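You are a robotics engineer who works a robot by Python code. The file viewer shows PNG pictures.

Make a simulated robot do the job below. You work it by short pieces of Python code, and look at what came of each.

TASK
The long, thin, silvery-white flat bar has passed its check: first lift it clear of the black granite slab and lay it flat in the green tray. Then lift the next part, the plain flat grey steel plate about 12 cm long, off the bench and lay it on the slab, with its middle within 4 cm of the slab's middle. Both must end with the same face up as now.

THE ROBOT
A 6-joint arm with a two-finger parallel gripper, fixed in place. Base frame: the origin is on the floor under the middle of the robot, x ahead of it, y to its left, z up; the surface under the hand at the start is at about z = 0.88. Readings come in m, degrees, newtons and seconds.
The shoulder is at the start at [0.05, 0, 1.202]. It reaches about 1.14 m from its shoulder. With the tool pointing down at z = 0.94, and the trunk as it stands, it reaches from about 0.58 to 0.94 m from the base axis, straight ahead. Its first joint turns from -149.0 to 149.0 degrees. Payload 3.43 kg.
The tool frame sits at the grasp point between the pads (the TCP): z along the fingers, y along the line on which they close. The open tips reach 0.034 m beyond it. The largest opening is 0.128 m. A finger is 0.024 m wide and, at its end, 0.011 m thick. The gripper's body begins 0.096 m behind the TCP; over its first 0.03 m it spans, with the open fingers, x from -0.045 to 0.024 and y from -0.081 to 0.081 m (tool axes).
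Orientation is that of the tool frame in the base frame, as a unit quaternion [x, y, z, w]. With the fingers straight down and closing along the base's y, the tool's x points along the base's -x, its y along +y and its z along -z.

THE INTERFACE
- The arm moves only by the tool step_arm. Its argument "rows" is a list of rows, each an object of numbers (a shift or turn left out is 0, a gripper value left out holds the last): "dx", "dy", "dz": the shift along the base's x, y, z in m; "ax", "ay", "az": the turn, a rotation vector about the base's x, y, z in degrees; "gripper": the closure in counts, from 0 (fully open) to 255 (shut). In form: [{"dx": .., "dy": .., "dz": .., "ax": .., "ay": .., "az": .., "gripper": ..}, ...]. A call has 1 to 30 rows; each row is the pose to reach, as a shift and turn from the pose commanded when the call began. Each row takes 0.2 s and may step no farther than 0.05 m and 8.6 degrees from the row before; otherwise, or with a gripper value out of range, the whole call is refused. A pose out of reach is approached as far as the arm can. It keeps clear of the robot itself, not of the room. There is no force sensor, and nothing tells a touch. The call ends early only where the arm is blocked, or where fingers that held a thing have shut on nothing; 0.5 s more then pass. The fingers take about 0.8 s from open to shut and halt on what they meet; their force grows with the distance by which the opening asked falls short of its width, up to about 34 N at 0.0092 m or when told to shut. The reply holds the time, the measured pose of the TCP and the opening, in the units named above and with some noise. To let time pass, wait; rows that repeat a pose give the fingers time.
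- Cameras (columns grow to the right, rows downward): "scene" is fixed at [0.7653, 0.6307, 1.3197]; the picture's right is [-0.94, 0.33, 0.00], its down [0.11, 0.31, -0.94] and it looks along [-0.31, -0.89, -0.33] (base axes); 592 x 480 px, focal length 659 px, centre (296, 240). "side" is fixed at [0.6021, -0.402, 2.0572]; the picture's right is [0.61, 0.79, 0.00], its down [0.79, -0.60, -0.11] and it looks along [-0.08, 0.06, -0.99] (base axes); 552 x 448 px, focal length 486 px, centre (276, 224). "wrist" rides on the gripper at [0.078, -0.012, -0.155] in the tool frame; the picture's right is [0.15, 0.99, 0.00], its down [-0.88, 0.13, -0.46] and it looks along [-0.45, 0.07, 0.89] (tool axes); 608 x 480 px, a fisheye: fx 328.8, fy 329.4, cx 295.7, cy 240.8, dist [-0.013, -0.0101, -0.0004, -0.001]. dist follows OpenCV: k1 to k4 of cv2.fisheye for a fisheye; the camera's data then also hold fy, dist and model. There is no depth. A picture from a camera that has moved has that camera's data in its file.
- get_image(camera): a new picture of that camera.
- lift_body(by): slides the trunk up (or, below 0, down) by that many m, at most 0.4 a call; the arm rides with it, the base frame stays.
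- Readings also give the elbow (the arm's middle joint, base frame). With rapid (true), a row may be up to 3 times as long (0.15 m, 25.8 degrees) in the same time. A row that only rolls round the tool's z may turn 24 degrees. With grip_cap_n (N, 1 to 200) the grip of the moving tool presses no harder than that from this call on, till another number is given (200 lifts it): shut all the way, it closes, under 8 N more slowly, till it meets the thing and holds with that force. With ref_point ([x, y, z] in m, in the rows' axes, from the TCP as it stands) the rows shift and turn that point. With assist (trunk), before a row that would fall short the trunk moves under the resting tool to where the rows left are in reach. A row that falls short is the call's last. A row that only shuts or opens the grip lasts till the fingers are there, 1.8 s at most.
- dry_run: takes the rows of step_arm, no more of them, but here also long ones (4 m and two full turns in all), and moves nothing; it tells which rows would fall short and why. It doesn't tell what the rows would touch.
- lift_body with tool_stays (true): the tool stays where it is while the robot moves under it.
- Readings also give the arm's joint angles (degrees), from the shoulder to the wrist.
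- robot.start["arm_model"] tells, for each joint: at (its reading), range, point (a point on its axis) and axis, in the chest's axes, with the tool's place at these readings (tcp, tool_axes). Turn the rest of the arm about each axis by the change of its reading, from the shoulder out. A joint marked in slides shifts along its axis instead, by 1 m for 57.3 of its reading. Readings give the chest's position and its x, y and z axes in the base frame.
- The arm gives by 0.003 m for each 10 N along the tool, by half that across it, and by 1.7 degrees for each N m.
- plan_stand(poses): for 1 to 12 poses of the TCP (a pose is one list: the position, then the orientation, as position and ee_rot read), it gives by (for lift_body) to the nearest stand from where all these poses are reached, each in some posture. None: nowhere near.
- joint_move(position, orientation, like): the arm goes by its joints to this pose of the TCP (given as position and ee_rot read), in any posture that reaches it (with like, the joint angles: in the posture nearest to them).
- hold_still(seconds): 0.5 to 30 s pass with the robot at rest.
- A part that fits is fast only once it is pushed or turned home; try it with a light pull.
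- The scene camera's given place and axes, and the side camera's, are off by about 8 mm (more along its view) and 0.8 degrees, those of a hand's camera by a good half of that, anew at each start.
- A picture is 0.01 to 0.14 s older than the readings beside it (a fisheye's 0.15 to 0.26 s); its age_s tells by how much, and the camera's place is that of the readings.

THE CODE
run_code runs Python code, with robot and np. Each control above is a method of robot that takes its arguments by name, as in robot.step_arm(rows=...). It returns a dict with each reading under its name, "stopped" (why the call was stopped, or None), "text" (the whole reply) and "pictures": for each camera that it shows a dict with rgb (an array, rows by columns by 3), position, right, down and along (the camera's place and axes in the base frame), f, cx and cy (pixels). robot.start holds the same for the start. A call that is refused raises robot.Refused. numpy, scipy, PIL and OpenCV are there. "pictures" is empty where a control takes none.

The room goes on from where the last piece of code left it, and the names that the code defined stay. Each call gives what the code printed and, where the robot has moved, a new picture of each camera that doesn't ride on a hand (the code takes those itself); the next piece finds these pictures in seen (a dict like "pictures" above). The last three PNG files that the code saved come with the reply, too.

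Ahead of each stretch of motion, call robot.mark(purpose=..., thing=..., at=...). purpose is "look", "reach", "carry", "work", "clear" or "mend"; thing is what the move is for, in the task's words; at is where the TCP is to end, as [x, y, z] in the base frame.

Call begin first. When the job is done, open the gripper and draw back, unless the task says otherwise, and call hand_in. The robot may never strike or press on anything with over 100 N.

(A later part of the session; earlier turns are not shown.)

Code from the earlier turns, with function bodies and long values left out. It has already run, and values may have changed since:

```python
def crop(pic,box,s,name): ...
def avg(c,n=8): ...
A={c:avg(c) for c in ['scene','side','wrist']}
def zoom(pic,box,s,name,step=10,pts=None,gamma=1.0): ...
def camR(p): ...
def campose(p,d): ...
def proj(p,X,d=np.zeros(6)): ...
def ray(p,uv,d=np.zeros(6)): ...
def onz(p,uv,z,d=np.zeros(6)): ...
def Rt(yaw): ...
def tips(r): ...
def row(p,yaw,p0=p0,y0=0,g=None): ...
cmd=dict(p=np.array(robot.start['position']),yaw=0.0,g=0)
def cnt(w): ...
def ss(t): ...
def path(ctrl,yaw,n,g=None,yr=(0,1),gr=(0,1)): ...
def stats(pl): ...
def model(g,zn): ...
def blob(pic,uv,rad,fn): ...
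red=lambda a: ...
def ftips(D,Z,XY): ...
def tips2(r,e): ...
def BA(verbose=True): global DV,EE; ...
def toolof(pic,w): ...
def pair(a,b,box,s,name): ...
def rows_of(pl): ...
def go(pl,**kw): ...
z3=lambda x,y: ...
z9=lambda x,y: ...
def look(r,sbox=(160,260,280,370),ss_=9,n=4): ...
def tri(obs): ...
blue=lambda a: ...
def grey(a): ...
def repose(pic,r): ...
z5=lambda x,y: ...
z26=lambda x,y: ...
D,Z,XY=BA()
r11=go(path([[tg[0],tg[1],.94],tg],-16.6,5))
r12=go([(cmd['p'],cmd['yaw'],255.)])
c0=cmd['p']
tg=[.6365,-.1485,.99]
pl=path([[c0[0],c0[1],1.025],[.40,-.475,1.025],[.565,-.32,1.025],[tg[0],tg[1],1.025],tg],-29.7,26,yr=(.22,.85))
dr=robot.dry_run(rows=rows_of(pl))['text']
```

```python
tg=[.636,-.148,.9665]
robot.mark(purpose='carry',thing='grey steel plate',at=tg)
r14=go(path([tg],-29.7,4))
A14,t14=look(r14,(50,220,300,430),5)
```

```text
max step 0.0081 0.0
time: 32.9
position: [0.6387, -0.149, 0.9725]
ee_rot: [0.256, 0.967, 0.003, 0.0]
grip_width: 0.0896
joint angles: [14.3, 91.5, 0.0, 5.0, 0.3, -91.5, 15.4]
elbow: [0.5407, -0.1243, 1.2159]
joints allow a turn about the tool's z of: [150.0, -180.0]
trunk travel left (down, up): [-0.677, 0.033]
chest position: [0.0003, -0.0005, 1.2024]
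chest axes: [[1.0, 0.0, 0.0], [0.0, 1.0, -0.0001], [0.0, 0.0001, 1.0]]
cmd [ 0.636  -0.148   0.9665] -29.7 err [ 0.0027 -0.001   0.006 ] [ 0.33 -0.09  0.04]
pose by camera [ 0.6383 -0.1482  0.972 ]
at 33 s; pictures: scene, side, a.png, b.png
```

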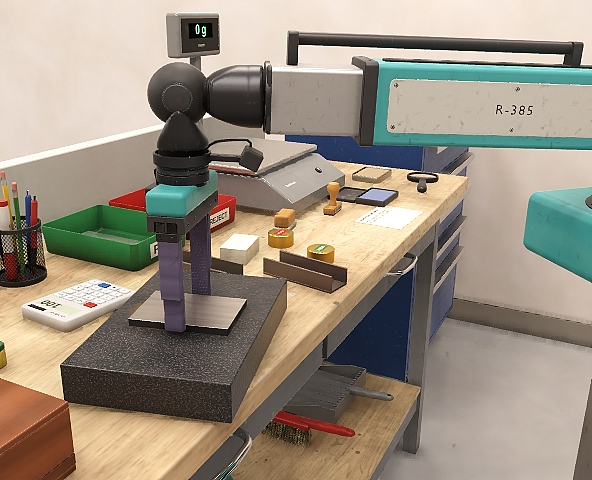

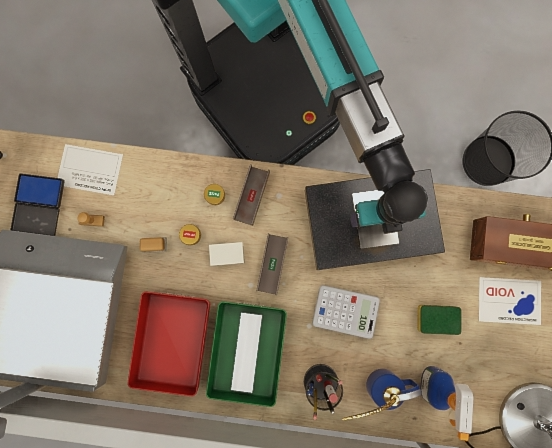

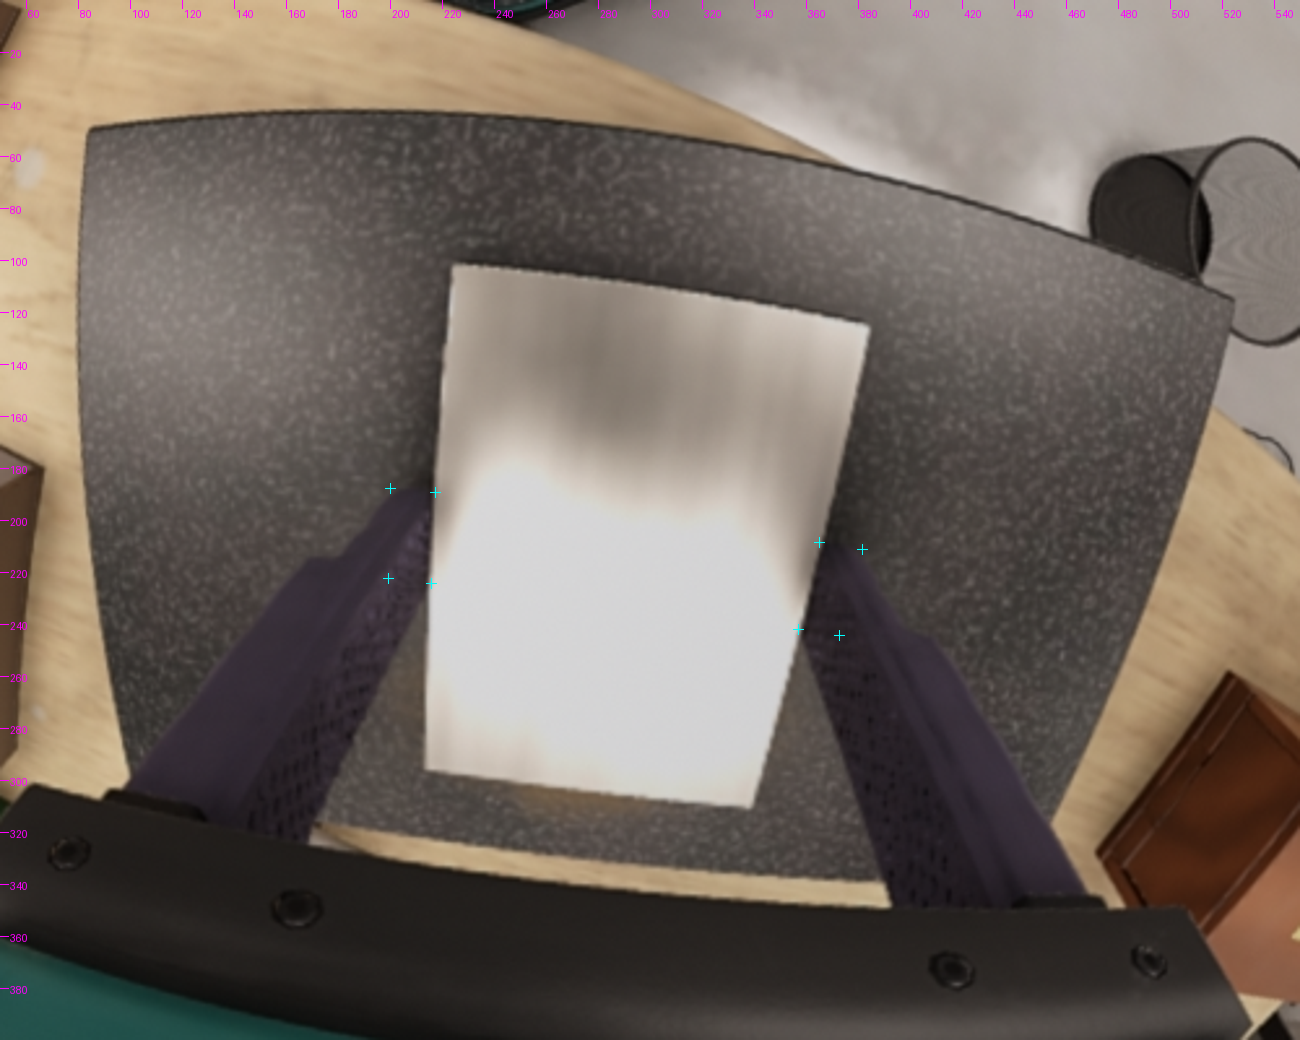

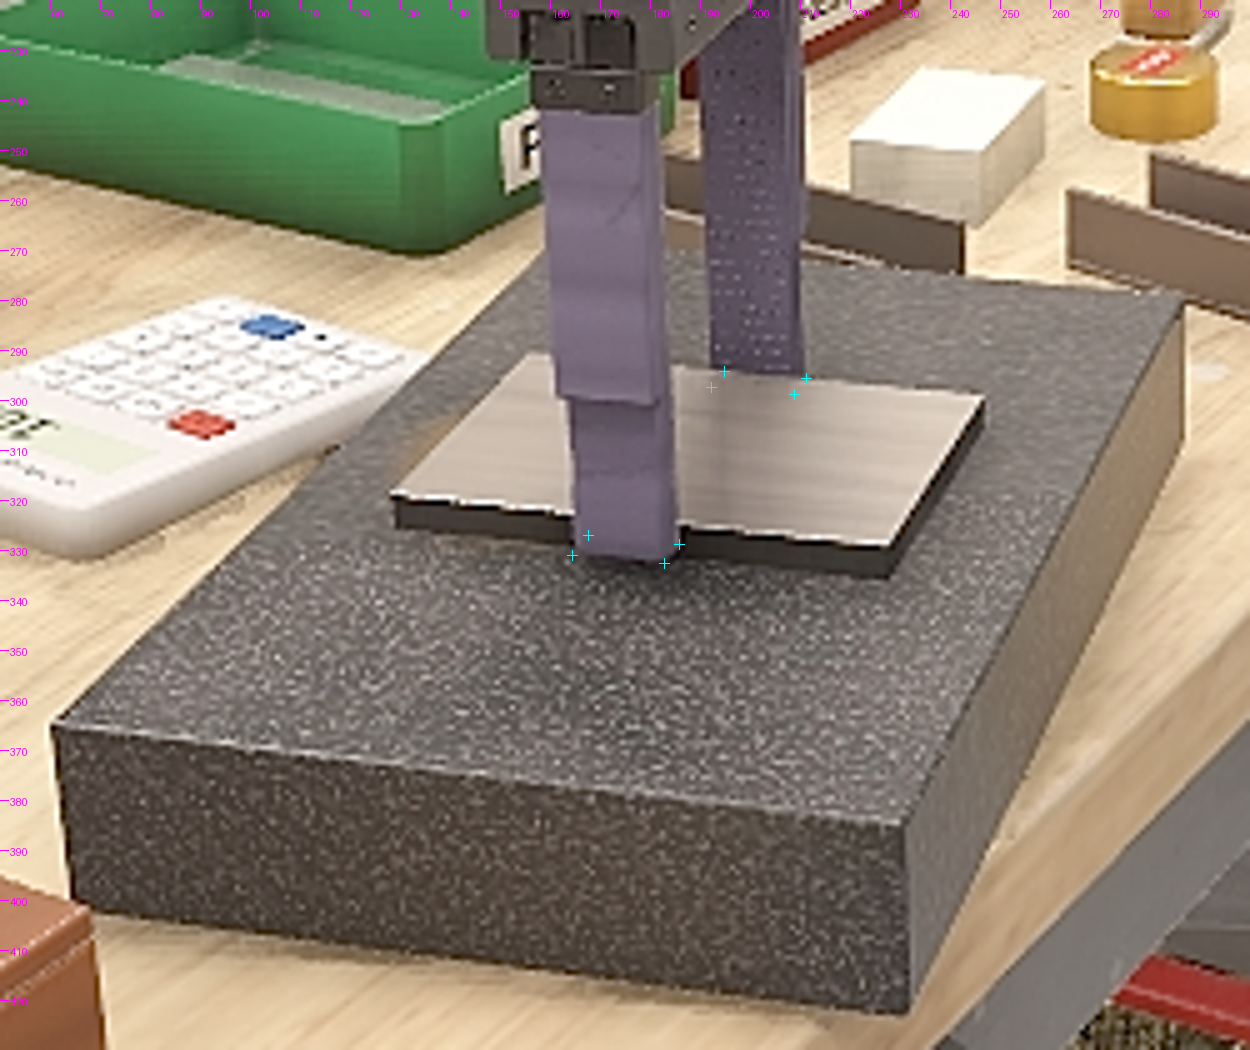

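```python
zs=lambda x,y:(50+x/5,220+y/5)
W=repose(A14['wrist'],r14)
for w,s in [(z26(869,326),zs(890,547)),(z26(752,808),zs(390,495)),(z26(426,768),zs(527,354)),(z26(453,264),zs(986,397))]:
    print('plate top',tri([(W,w,D[2]),(A14['scene'],s,D[0])]).round(4))
for w,s in [(z26(89,127),(286.8,279.6)),(z26(1236,299),(230.6,384.8))]:
    print('slab top',tri([(W,w,D[2]),(A14['scene'],s,D[0])]).round(4))
r=robot.hold_still(seconds=0.5); print(r['text'])
B15={c:avg(c,4) for c in ['scene','side','wrist']}
pair(A14['wrist'],B15['wrist'],(50,0,550,400),1.6,'a.png')
pair(A14['scene'],B15['scene'],(110,260,270,350),5,'b.png')
```

```text
plate top [ 0.6039 -0.0768  0.9427]
plate top [ 0.7171 -0.1421  0.9433]
plate top [ 0.6724 -0.2204  0.9428]
plate top [ 0.5587 -0.1554  0.9425]
slab top [ 0.4774 -0.229   0.9321]
slab top [0.6267 0.0318 0.9331]
time: 33.4
position: [0.6383, -0.1494, 0.9725]
ee_rot: [0.256, 0.967, 0.003, 0.0]
grip_width: 0.0896
joint angles: [14.3, 91.5, 0.0, 5.0, 0.3, -91.5, 15.4]
elbow: [0.5407, -0.1243, 1.2159]
trunk travel left (down, up): [-0.677, 0.033]
chest position: [0.0006, 0.001, 1.2016]
chest axes: [[1.0, 0.0, 0.0001], [0.0, 1.0, -0.0001], [-0.0001, 0.0001, 1.0]]
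at 33 s; pictures: scene, side, a.png, b.png
```

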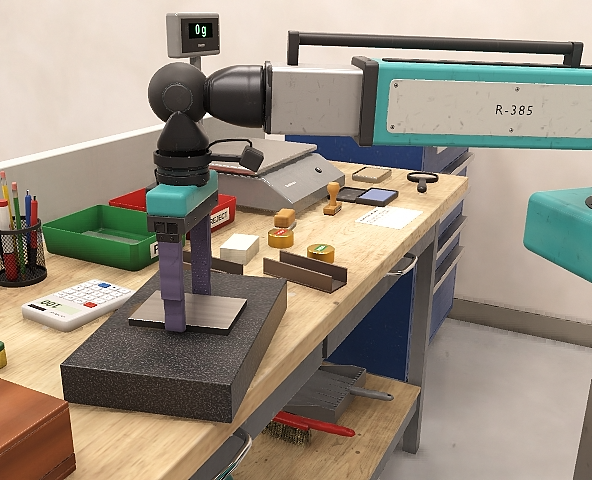

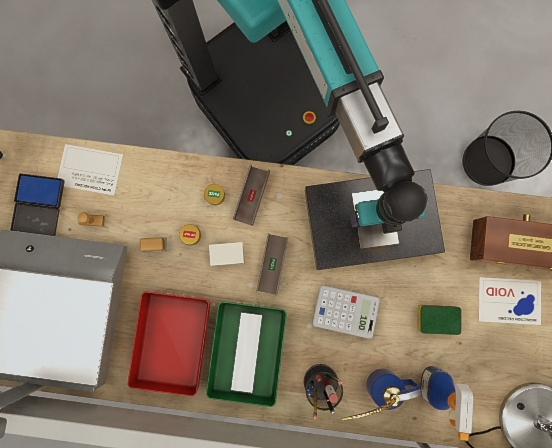

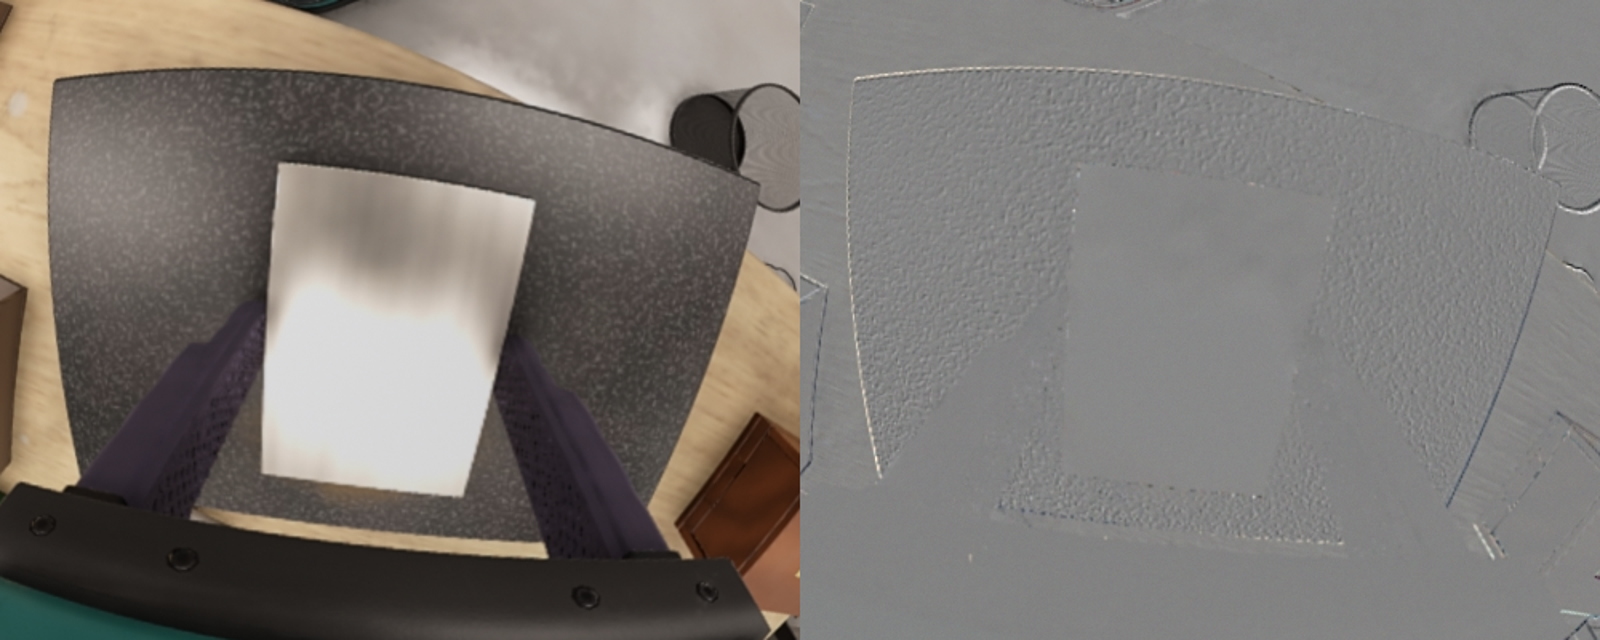

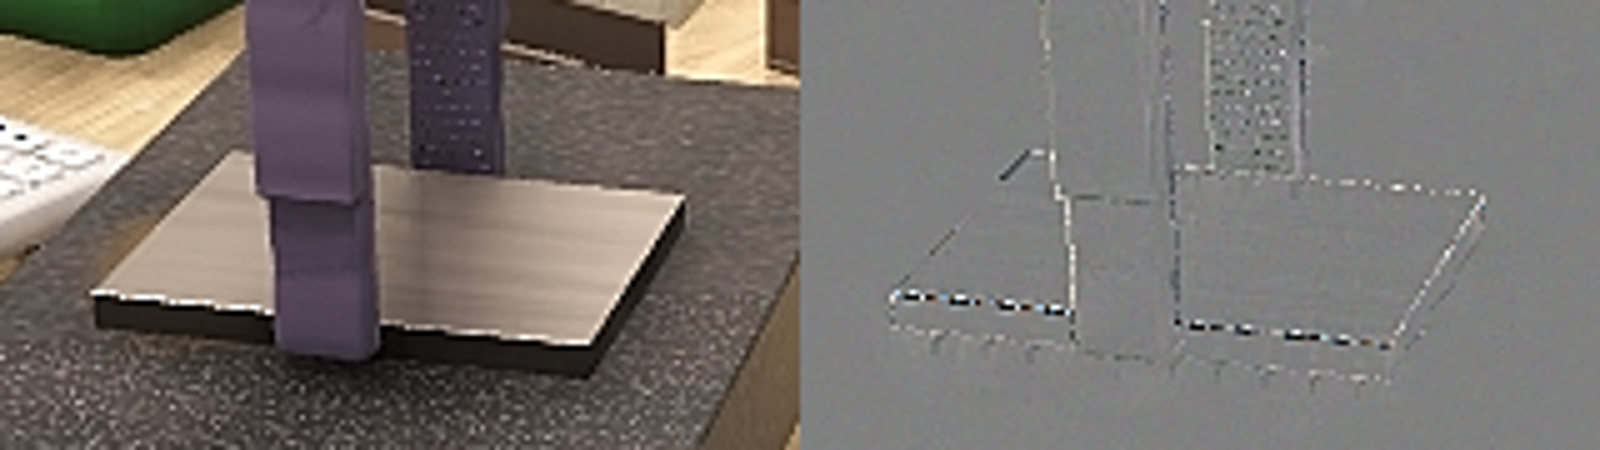

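```python
tg=np.array([.636,-.148,.9708])
robot.mark(purpose='clear',thing='grey steel plate',at=[float(v) for v in tg])
r16=go([(tg,cmd['yaw'],None),(tg,cmd['yaw'],0.)])
A16,t16=look(r16,(50,220,300,430),5)
pair(B15['scene'],A16['scene'],(110,260,270,350),5,'c.png')
```

```text
max step 0.0043 0.0
time: 34.3
position: [0.6371, -0.149, 0.9725]
ee_rot: [0.256, 0.967, 0.003, 0.0]
grip_width: 0.1275
joint angles: [14.4, 91.6, 0.0, 4.9, 0.3, -91.6, 15.4]
elbow: [0.537, -0.1278, 1.2175]
joints allow a turn about the tool's z of: [150.0, -180.0]
trunk travel left (down, up): [-0.677, 0.033]
chest position: [0.0006, 0.001, 1.2015]
chest axes: [[1.0, 0.0, 0.0001], [0.0, 1.0, -0.0001], [-0.0001, 0.0001, 1.0]]
cmd [ 0.636  -0.148   0.9708] -29.7 err [ 0.0011 -0.001   0.0017] [ 0.33 -0.09  0.04]
pose by camera [ 0.6383 -0.1482  0.9729]
at 34 s; pictures: scene, side, a.png, b.png, c.png
```

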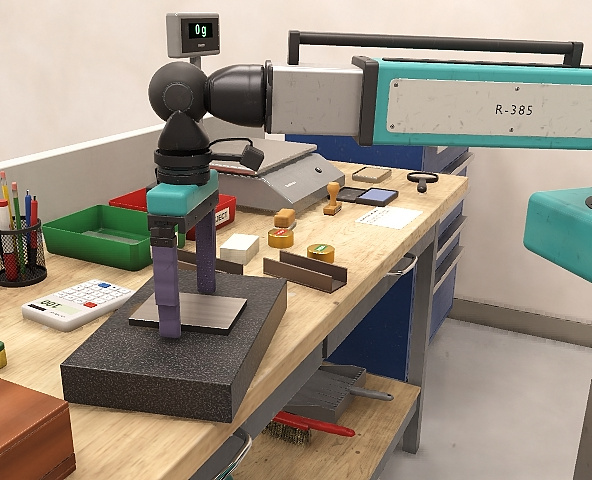

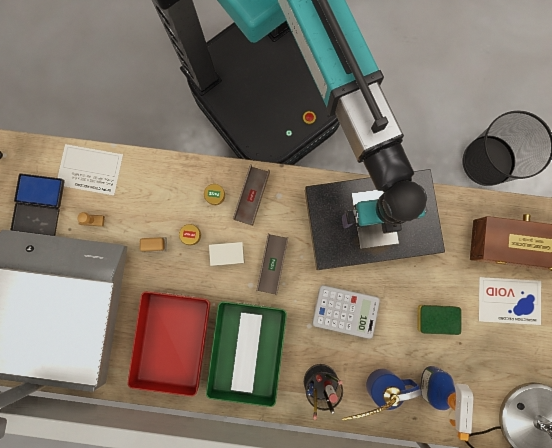

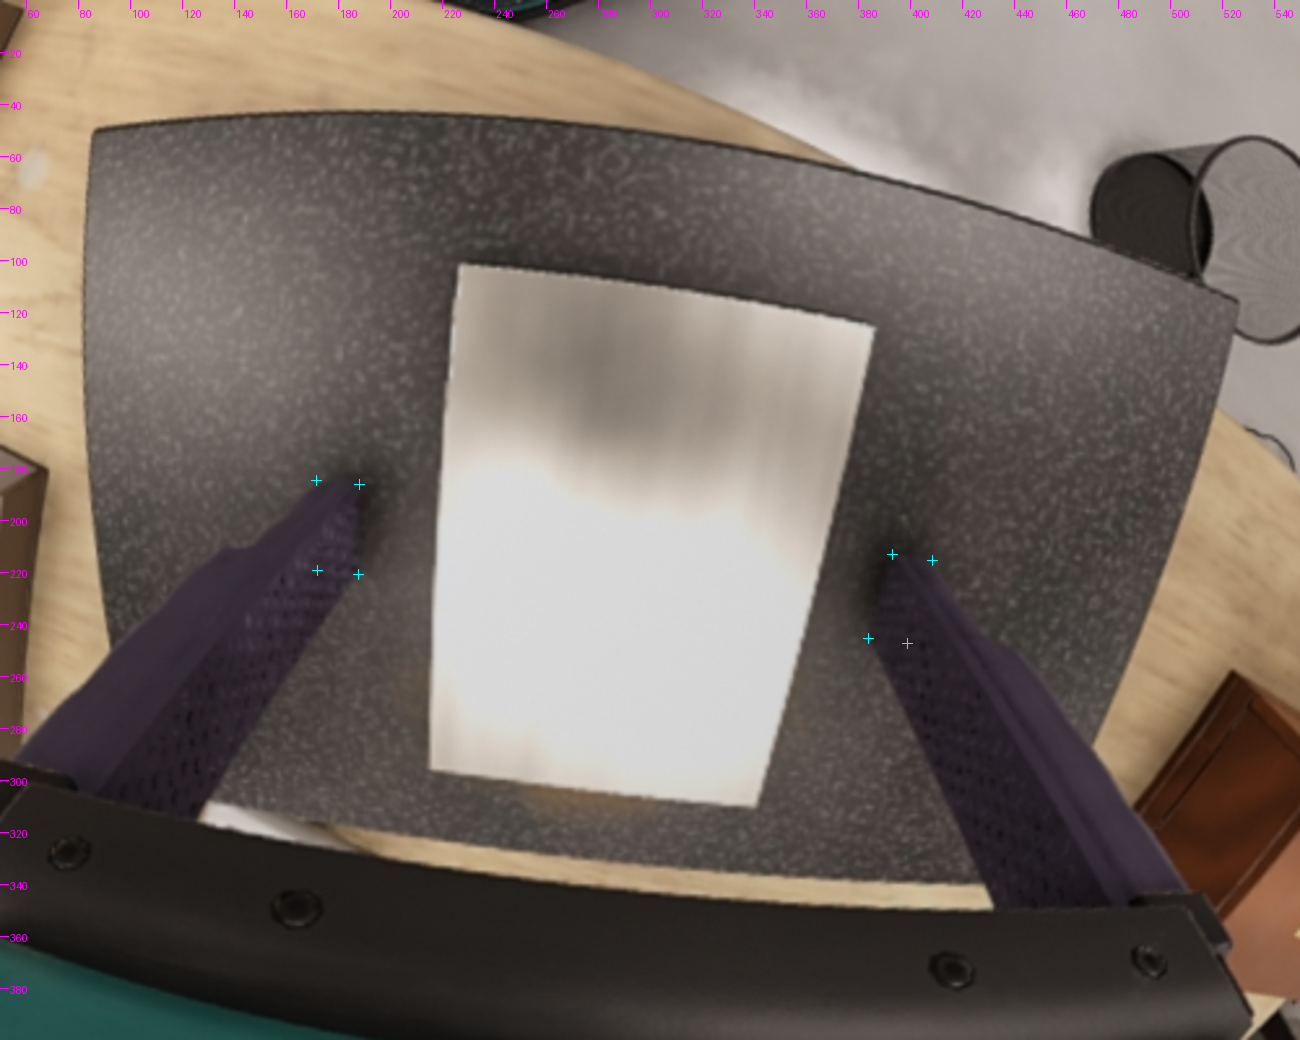

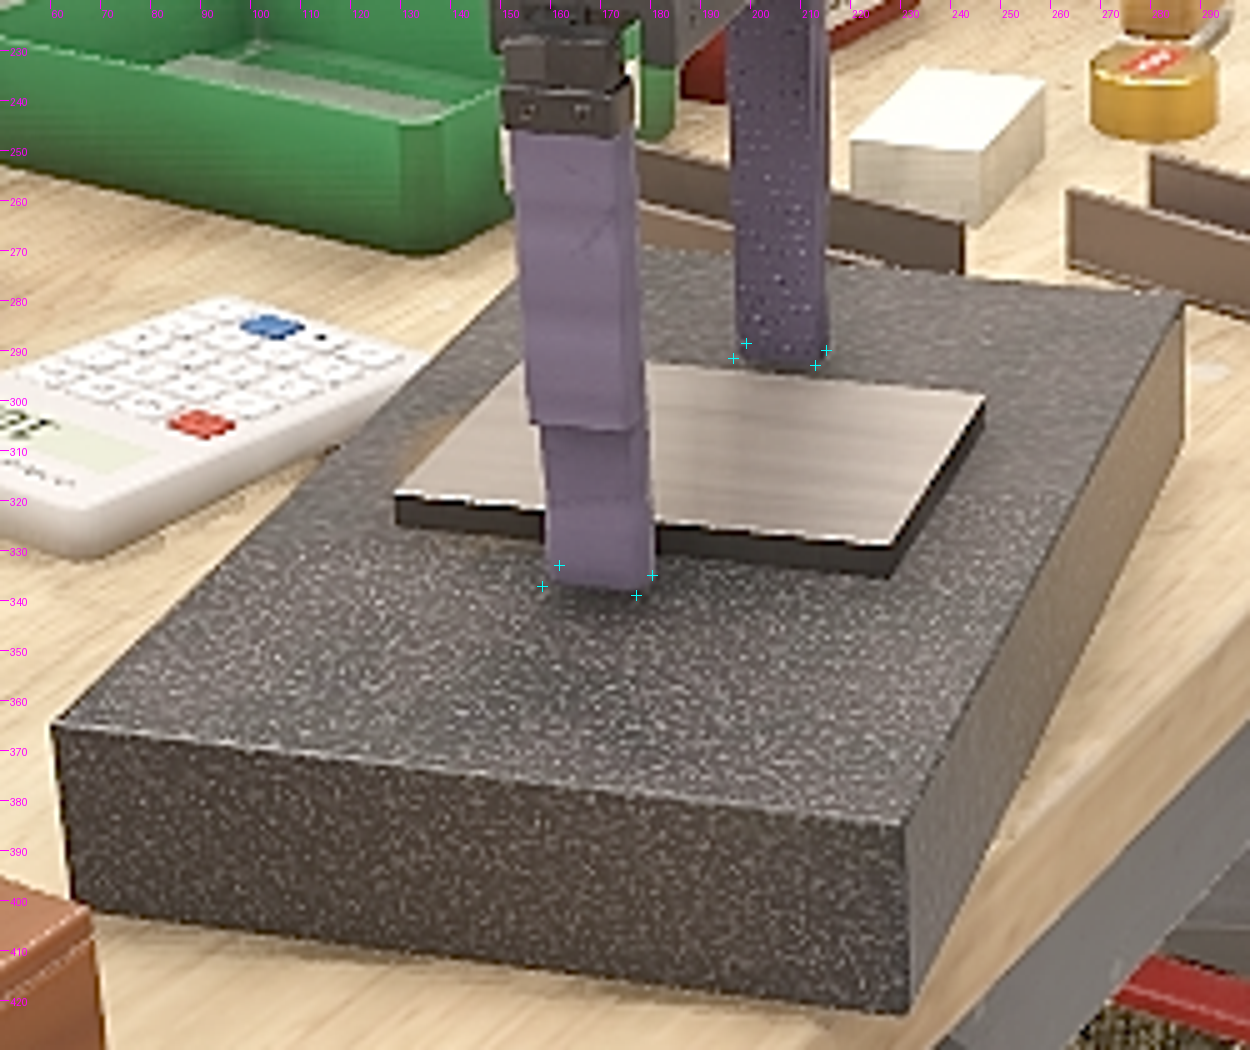

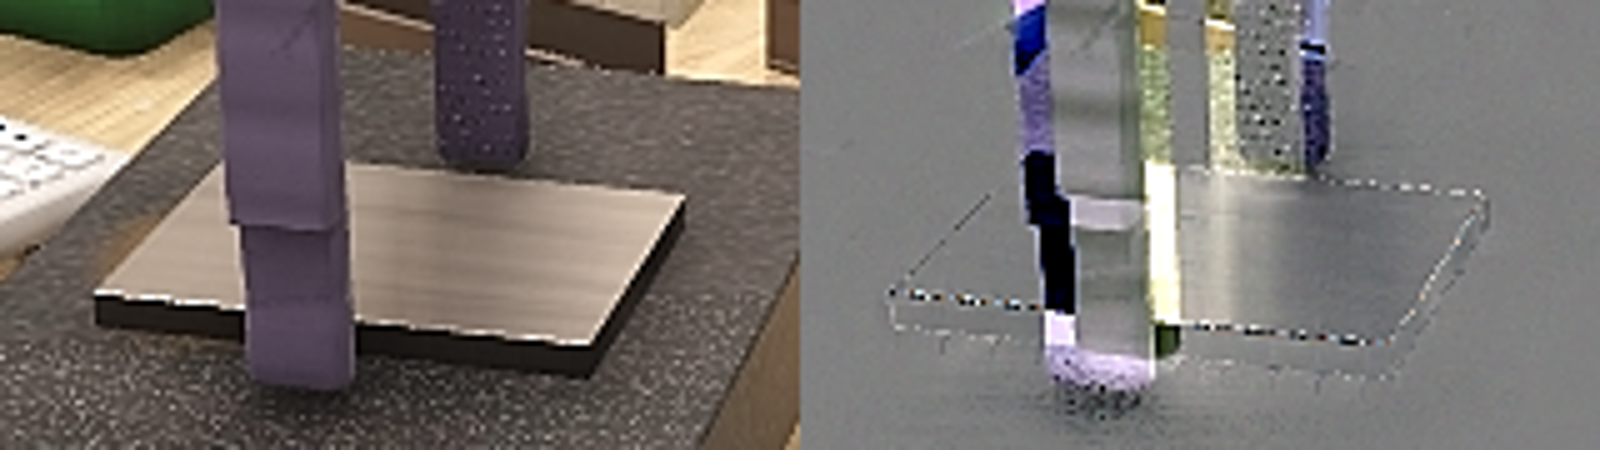

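```python
tg=[.636,-.148,1.13]
robot.mark(purpose='clear',thing='grey steel plate',at=tg)
r17=go(path([tg],cmd['yaw'],8))
E={c:avg(c,6) for c in ['scene','side','wrist']}
pair(A['side'],E['side'],(0,110,552,448),1.5,'a.png')
pair(A['scene'],E['scene'],(0,120,480,440),1.7,'b.png')
zoom(E['wrist'],(130,40,460,270),4,'c.png',step=20)
W=repose(A16['wrist'],r16)
pc=np.mean([onz(W,z26(*u),.9428,D[2]) for u in [(459,263),(876,327),(756,807),(429,768)]],0)
print('plate middle',pc,'slab middle',model('S','slab').mean(0))
```

```text
max step 0.0292 0.0
time: 36.0
position: [0.6356, -0.1499, 1.0953]
ee_rot: [0.256, 0.967, 0.003, 0.0]
grip_width: 0.1275
joint angles: [14.4, 102.9, 0.0, 5.8, 0.3, -102.9, 15.4]
elbow: [0.5421, -0.1286, 1.3195]
out of reach, approached as far as the arm can: row 6 (row 6: the arm would meet the robot's body; short by 0.011 m and 0.0 degrees)
joints allow a turn about the tool's z of: [150.0, -180.0]
trunk travel left (down, up): [-0.677, 0.033]
chest position: [0.0007, 0.0009, 1.2015]
chest axes: [[1.0, 0.0, 0.0], [0.0, 1.0, 0.0], [0.0, 0.0, 1.0]]
cmd [ 0.636 -0.148  1.13 ] -29.7 err [-0.0004 -0.0019 -0.0347] [ 0.33 -0.09  0.04]
plate middle [ 0.63746479 -0.14772741  0.9428    ] slab middle [ 0.63787506 -0.14914641  0.93303774]
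at 36 s; pictures: scene, side, a.png, b.png, c.png
```

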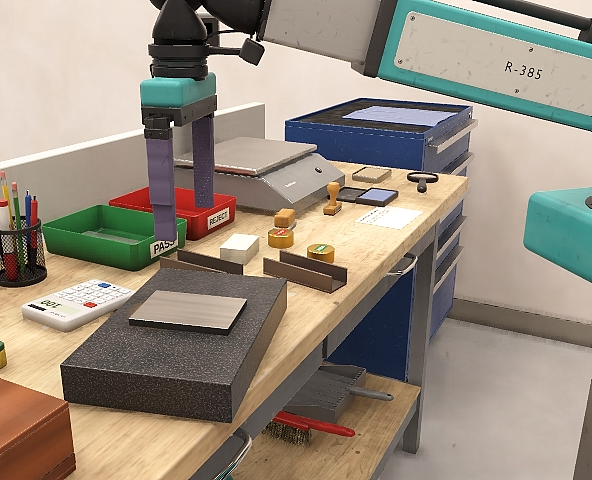

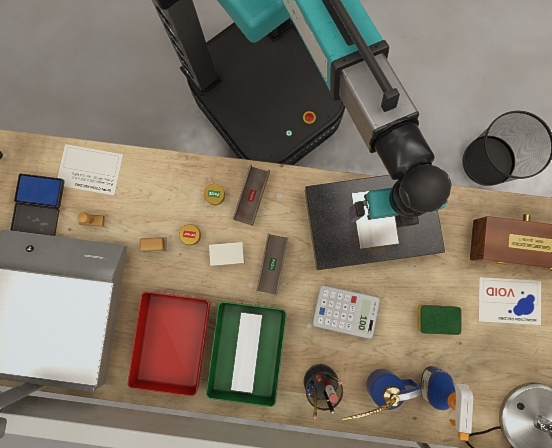

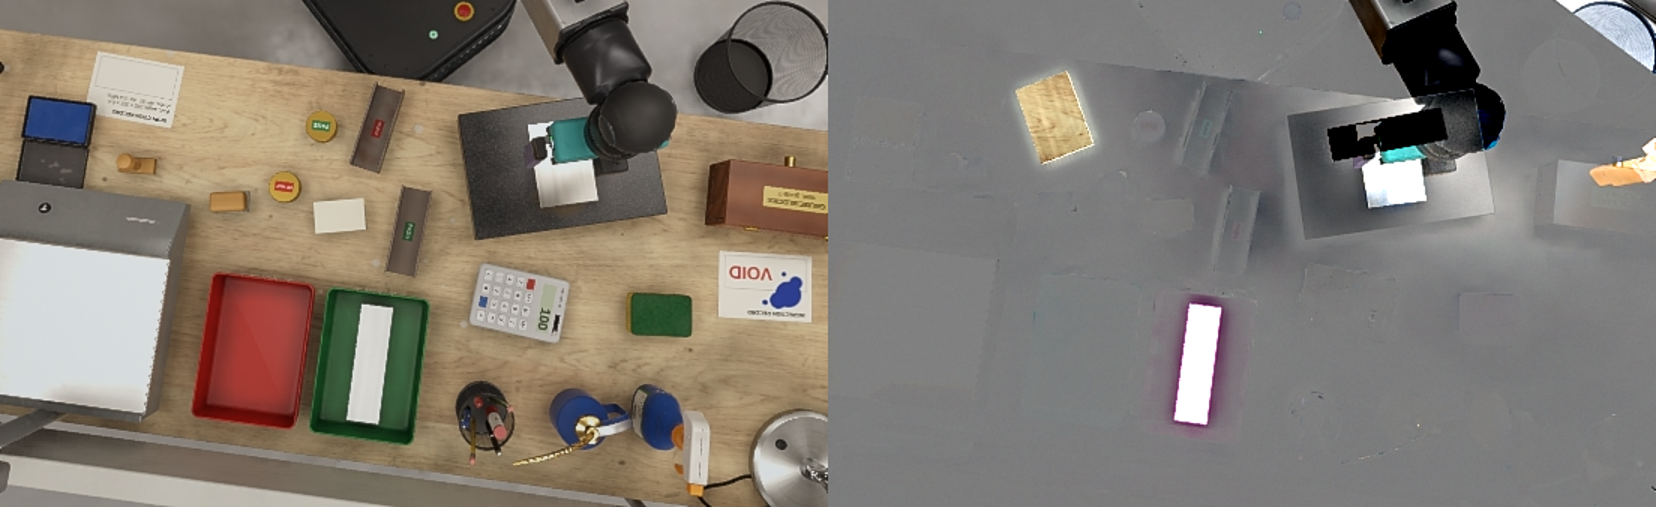

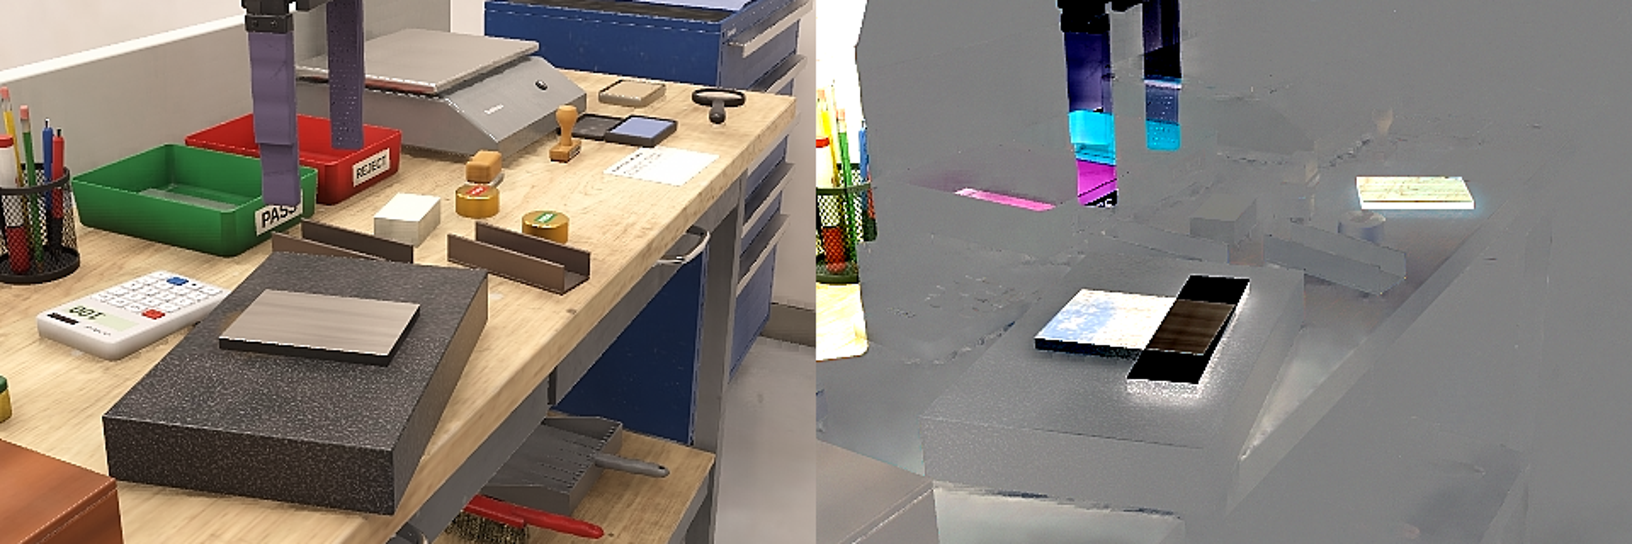

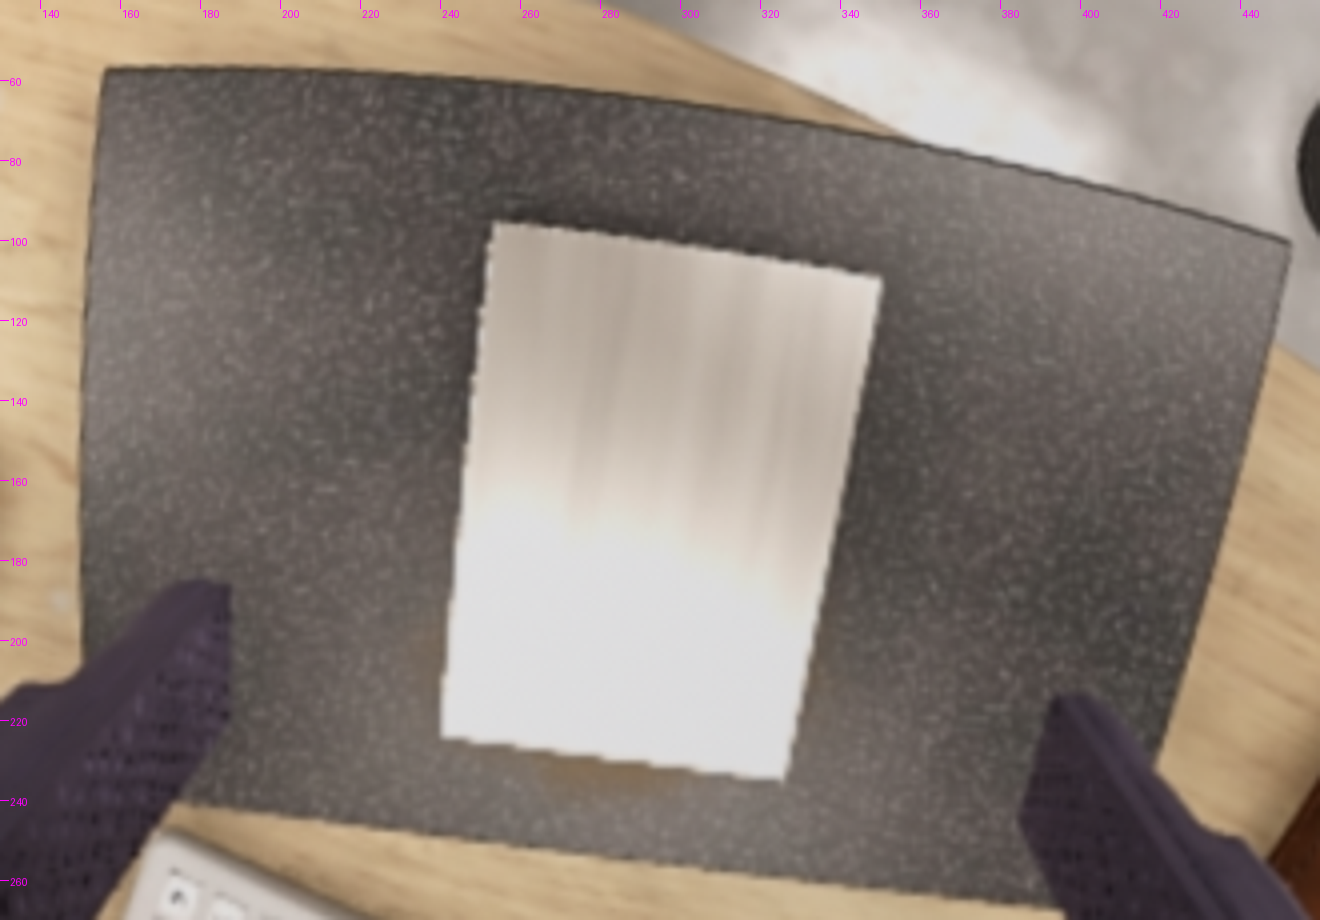

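Request:
hand_in()

```text
Handed in.
```

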